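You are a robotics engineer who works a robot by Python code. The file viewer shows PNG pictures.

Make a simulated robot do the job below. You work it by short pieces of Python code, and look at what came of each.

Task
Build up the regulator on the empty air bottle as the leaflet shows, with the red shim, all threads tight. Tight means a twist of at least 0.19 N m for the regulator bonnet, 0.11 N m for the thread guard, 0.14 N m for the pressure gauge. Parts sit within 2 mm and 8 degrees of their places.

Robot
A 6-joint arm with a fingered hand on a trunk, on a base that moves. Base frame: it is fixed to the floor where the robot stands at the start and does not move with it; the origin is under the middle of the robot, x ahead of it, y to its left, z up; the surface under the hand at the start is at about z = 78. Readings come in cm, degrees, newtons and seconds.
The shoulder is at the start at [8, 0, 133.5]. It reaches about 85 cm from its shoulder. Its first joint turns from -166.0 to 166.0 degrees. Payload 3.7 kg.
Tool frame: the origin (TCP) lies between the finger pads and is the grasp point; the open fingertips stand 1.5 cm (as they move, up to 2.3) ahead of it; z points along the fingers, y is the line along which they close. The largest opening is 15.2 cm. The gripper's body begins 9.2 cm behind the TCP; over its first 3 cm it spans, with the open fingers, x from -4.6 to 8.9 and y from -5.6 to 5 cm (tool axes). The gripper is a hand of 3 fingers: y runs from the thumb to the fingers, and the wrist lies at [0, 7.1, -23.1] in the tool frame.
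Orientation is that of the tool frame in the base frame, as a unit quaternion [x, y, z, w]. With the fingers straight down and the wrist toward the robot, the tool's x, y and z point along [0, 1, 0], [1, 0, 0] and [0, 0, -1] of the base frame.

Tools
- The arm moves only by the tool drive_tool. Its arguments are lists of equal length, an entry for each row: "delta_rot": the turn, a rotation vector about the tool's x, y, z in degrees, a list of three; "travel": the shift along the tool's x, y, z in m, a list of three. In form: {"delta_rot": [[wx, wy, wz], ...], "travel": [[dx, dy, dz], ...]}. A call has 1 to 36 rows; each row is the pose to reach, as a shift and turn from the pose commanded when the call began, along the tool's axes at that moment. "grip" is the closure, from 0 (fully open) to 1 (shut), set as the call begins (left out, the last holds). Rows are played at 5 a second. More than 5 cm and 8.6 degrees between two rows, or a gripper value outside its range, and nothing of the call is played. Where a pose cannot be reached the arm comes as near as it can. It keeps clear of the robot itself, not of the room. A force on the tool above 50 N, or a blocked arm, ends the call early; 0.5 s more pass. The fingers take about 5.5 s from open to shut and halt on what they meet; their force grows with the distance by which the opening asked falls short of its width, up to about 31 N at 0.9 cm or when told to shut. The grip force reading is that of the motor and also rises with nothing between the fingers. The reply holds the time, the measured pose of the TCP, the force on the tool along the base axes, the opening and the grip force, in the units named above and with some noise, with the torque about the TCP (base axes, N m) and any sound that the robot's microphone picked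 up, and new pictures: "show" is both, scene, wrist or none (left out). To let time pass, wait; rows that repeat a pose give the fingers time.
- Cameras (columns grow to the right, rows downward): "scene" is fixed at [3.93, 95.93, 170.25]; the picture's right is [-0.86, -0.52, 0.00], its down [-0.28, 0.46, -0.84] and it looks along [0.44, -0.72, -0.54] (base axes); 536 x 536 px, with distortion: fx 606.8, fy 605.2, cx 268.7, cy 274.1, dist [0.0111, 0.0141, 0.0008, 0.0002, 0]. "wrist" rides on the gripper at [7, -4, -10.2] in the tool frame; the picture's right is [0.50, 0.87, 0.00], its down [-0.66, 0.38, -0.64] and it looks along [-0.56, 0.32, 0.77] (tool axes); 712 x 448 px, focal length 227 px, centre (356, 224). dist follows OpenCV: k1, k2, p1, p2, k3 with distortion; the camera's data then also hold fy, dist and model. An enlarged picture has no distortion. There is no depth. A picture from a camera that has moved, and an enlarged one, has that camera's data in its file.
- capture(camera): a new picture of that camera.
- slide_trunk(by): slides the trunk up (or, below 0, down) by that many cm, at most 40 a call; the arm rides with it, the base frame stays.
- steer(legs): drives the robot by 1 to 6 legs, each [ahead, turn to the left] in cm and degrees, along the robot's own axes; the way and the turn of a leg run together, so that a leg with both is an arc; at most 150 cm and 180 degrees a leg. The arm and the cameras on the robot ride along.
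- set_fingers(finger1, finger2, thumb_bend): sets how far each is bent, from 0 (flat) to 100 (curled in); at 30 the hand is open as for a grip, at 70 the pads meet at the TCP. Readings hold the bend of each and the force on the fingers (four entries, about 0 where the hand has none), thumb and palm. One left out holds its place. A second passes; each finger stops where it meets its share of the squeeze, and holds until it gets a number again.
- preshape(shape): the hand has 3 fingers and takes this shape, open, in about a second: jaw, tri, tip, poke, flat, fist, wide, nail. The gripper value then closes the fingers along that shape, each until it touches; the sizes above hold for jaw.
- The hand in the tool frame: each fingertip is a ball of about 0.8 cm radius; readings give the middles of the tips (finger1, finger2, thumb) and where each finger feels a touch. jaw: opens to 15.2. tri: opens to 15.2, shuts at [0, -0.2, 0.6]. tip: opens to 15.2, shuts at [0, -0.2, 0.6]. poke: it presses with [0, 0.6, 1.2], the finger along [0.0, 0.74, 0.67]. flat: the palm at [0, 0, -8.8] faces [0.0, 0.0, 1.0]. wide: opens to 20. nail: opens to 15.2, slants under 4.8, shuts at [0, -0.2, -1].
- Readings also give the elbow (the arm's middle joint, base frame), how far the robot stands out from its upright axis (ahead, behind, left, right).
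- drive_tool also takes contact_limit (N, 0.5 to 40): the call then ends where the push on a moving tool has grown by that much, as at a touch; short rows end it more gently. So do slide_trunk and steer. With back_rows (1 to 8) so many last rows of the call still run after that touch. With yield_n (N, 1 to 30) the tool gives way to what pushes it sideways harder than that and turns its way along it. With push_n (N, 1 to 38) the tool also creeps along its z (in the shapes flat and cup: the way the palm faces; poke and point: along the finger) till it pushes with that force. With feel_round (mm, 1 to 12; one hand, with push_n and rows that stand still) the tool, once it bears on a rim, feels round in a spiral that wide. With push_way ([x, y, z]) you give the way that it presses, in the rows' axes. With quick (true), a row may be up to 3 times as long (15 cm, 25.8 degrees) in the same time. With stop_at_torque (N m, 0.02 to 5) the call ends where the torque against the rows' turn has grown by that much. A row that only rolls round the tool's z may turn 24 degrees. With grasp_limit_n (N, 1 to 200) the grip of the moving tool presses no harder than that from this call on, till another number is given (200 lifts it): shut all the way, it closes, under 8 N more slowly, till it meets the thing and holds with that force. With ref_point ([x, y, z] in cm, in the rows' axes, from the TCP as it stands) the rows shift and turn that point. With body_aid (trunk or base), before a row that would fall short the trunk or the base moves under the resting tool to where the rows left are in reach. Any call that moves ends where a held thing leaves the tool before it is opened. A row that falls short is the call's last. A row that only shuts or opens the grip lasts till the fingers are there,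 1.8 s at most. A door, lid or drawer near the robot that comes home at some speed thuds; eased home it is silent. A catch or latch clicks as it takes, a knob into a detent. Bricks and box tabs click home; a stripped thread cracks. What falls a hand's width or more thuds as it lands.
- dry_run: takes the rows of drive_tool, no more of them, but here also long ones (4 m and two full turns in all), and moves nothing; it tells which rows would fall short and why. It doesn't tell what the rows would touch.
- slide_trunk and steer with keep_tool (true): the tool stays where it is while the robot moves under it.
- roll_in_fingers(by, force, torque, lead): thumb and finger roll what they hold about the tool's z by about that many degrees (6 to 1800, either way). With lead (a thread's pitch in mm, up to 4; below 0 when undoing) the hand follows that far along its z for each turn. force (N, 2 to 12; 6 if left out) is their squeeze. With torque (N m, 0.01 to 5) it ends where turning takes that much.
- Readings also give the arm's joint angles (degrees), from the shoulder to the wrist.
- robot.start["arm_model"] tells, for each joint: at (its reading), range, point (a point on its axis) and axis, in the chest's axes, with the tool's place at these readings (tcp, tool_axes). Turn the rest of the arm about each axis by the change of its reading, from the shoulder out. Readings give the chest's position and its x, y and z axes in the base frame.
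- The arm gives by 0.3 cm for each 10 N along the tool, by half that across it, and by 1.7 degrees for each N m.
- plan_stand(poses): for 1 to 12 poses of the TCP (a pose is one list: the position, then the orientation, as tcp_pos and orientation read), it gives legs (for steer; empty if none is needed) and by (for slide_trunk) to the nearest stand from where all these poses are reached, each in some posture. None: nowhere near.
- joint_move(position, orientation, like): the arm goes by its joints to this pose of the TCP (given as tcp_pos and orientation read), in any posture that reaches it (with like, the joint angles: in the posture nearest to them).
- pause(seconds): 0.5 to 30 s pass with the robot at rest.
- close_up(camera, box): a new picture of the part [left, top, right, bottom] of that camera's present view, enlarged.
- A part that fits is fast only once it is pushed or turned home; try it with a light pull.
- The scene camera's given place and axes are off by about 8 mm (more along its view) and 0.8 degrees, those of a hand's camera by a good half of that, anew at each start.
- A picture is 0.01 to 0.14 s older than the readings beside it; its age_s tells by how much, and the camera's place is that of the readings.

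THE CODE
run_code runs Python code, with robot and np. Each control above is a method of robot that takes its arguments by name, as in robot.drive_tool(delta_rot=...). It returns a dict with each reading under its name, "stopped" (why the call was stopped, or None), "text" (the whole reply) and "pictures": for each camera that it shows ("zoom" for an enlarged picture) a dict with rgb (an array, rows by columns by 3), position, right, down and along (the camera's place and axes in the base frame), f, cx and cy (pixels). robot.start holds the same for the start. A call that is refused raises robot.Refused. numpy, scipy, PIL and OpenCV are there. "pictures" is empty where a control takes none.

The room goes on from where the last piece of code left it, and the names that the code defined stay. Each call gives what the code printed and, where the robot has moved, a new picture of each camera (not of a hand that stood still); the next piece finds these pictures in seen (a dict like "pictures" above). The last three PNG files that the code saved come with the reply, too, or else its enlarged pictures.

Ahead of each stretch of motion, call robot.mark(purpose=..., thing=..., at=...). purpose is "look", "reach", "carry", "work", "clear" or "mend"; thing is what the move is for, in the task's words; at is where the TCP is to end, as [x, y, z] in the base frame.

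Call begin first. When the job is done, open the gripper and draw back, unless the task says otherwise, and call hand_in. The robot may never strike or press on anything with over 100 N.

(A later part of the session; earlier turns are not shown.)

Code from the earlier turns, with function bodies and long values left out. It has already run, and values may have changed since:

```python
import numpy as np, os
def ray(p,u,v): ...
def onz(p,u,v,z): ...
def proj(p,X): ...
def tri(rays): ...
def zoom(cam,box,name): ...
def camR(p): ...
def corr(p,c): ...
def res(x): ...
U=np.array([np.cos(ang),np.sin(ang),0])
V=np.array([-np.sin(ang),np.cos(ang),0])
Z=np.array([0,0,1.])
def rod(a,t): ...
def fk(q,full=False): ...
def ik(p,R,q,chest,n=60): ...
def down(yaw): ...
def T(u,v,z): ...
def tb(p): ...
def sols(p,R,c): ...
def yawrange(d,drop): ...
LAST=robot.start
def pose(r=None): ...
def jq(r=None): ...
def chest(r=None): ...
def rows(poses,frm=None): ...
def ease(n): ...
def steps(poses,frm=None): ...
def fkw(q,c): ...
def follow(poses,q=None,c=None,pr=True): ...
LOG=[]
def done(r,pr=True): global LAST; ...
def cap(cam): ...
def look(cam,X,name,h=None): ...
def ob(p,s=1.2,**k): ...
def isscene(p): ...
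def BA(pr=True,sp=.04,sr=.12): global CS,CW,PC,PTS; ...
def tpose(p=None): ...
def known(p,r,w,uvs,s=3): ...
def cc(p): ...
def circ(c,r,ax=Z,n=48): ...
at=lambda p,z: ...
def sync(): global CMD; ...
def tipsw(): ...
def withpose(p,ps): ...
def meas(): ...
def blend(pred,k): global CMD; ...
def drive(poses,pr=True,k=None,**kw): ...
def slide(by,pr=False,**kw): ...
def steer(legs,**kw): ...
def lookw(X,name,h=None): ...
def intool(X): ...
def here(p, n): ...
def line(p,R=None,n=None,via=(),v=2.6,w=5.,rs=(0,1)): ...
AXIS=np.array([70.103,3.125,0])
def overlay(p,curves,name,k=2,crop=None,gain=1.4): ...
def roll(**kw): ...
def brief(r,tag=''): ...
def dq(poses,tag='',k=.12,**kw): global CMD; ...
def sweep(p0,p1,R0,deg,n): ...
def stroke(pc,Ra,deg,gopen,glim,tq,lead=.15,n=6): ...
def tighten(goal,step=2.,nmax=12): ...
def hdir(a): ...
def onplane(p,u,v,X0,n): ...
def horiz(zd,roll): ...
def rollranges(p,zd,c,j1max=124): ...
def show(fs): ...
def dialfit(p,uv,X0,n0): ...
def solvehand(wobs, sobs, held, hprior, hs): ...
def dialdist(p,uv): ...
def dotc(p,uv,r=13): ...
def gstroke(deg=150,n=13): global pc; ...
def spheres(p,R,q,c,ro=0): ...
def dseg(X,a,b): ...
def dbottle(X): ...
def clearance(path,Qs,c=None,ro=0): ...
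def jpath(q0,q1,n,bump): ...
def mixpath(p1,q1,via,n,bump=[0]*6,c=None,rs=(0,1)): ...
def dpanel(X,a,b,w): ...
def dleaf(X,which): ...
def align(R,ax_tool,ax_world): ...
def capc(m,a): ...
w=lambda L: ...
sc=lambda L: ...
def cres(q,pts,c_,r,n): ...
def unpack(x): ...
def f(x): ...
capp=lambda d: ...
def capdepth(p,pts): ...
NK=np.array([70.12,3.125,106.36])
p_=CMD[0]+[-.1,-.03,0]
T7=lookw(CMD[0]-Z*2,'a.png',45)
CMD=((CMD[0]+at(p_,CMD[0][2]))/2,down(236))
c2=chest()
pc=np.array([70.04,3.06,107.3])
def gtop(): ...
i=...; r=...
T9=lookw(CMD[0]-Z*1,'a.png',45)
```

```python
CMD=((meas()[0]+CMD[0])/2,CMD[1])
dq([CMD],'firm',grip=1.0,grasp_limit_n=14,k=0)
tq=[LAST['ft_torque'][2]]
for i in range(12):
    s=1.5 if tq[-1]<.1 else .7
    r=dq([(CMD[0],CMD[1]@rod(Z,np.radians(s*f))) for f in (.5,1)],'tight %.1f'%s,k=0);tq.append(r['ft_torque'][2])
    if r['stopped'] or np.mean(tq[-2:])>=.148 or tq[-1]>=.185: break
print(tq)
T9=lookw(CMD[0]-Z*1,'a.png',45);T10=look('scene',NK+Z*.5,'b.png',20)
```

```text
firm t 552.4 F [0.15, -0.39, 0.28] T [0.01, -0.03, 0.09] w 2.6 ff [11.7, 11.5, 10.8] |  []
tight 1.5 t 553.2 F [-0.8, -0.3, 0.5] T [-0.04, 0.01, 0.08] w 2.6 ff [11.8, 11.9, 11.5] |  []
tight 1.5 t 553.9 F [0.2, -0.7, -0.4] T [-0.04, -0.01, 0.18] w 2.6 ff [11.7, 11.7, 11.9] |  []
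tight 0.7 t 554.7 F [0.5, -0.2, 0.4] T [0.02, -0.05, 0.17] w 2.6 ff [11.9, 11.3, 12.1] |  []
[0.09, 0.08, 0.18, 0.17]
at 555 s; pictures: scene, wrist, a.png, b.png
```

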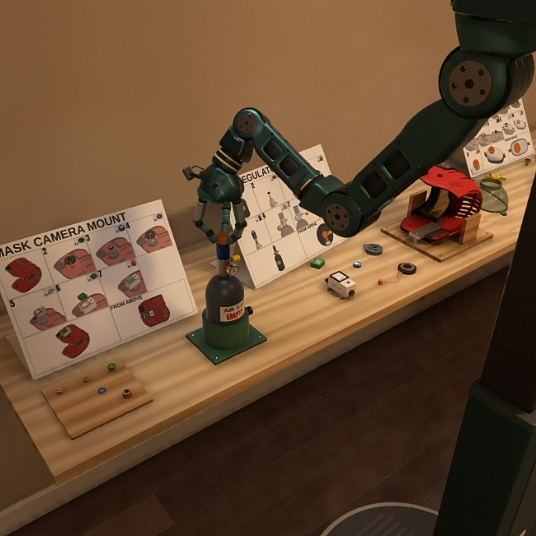

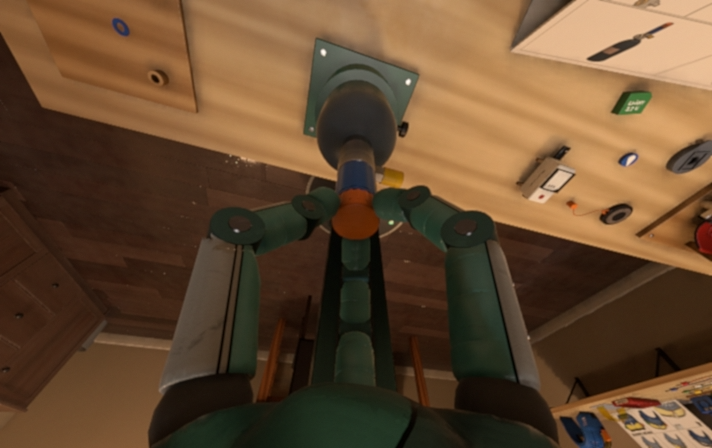

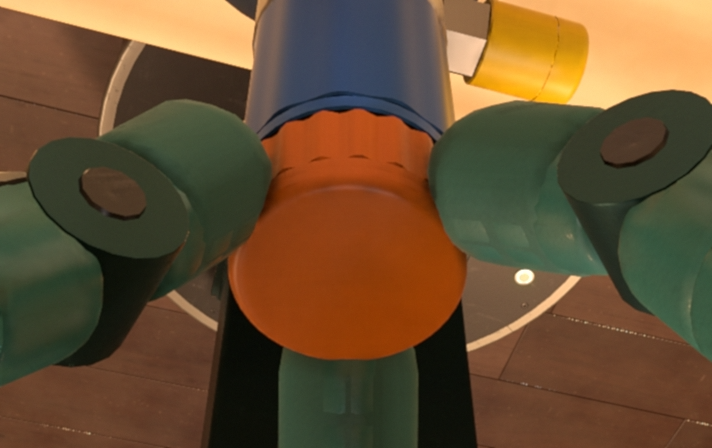

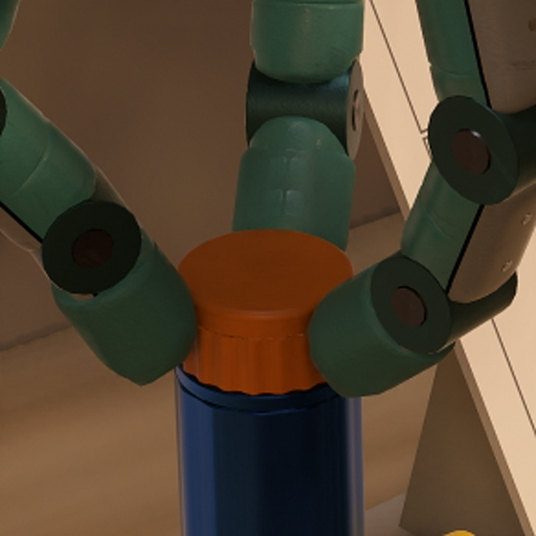

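```python
p_,R_=CMD
end=p_+Z*8-U*4-V*9
path=[CMD,CMD]+line(end,down(215),via=[p_+Z*4.5],v=1.6,rs=(.3,1));o=follow(path)
t=robot.dry_run(**rows(path,CMD))['text'];print(t)
if t.startswith('every'):
    robot.mark(purpose='clear',thing='thread guard',at=end.tolist())
    drive(path,grip=0.0)
print([l for r in LOG for l in r['text'].split('\n') if 'heard' in l])
a=look('scene',at(AXIS,101),'a.png',28)
b=zoom('scene',[300,230,430,320],'b.png');c_=zoom('scene',[35,335,165,445],'c.png')
```

```text
jmin [  -9.7   27.2   90.5   33.7 -113.   129.     0. ] jmax [  0.4  33.1 116.3  36.1 -97.6 148.4   0. ] end [   0.4   27.2  116.3   34.5 -113.   148.4    0. ]
every row is in reach
fingertips at the last pose, as now bent (base frame): [[63.1, -5.7, 114.2], [61.2, -2.9, 114.3], [64.6, -2.6, 114.3]]
t: 560.1
tcp_pos: [63.03, -3.87, 114.94]
orientation: [0.886, -0.463, 0.001, 0.0]
force: [0.2, 0.0, 0.8]
ft_torque: [0.0, 0.0, -0.01]
width: 15.17
grip_force: 0.0
shape: tip
bend: [30.0, 30.0, 30.0]
finger forces: [0.0, 0.1, 0.0, 0.1, 0.1, 0.0]
fingertips: [[7.34, 4.26, 0.64], [-7.33, 4.15, 0.66], [-0.04, -8.39, 0.58]]
joint angles: [0.5, 27.5, 0.0, 116.0, 34.5, -113.1, 148.4]
elbow: [39.5, -1.78, 119.05]
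joints allow a turn about the tool's z of: [30.0, 0.0]
robot x, y, heading: [14.28, 6.99, -18.9]
chest position: [14.57, 6.94, 147.68]
est [ 62.983  -3.84  114.896] innov [ 0.071 -0.127  0.159] [-0.051  0.03  -0.068]
stopped None
['heard: snap']
at 560 s; pictures: scene, wrist, a.png, b.png, c.png
```

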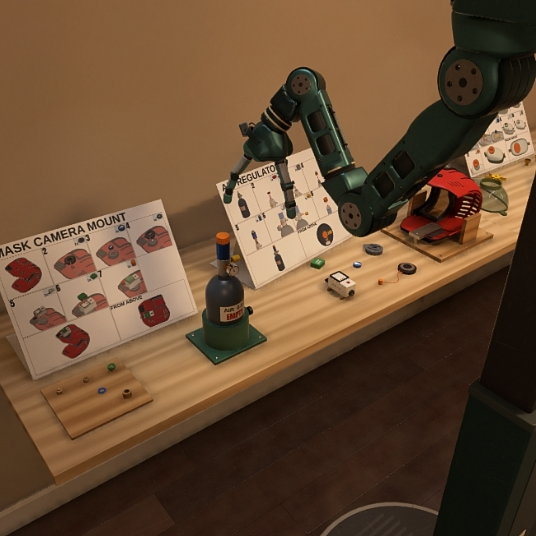

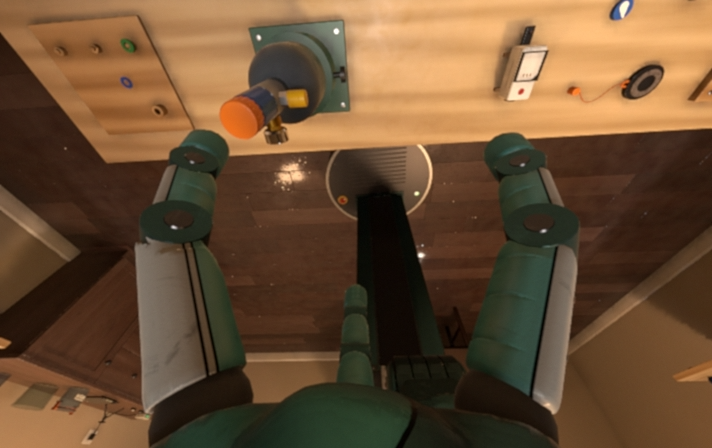

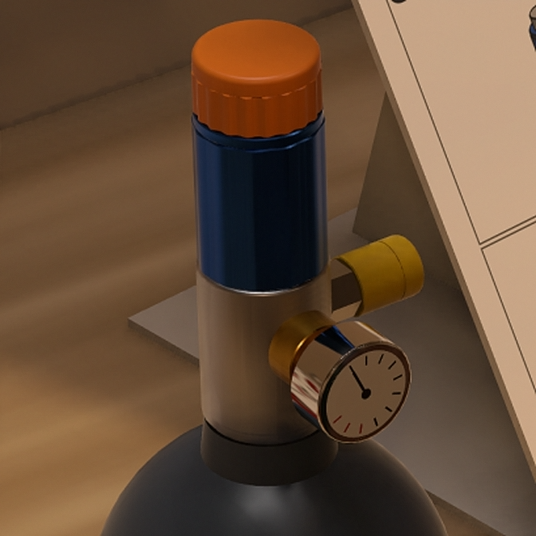

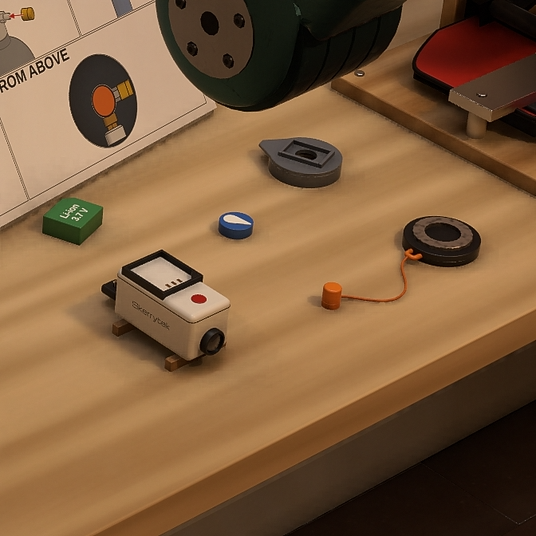

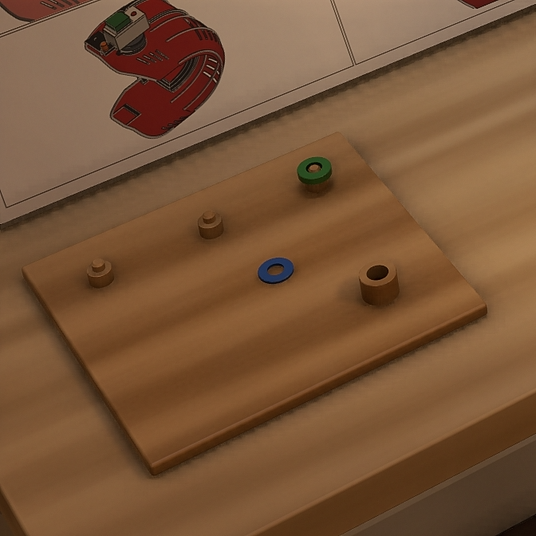

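Request:
hand_in()

```text
Handed in.
```

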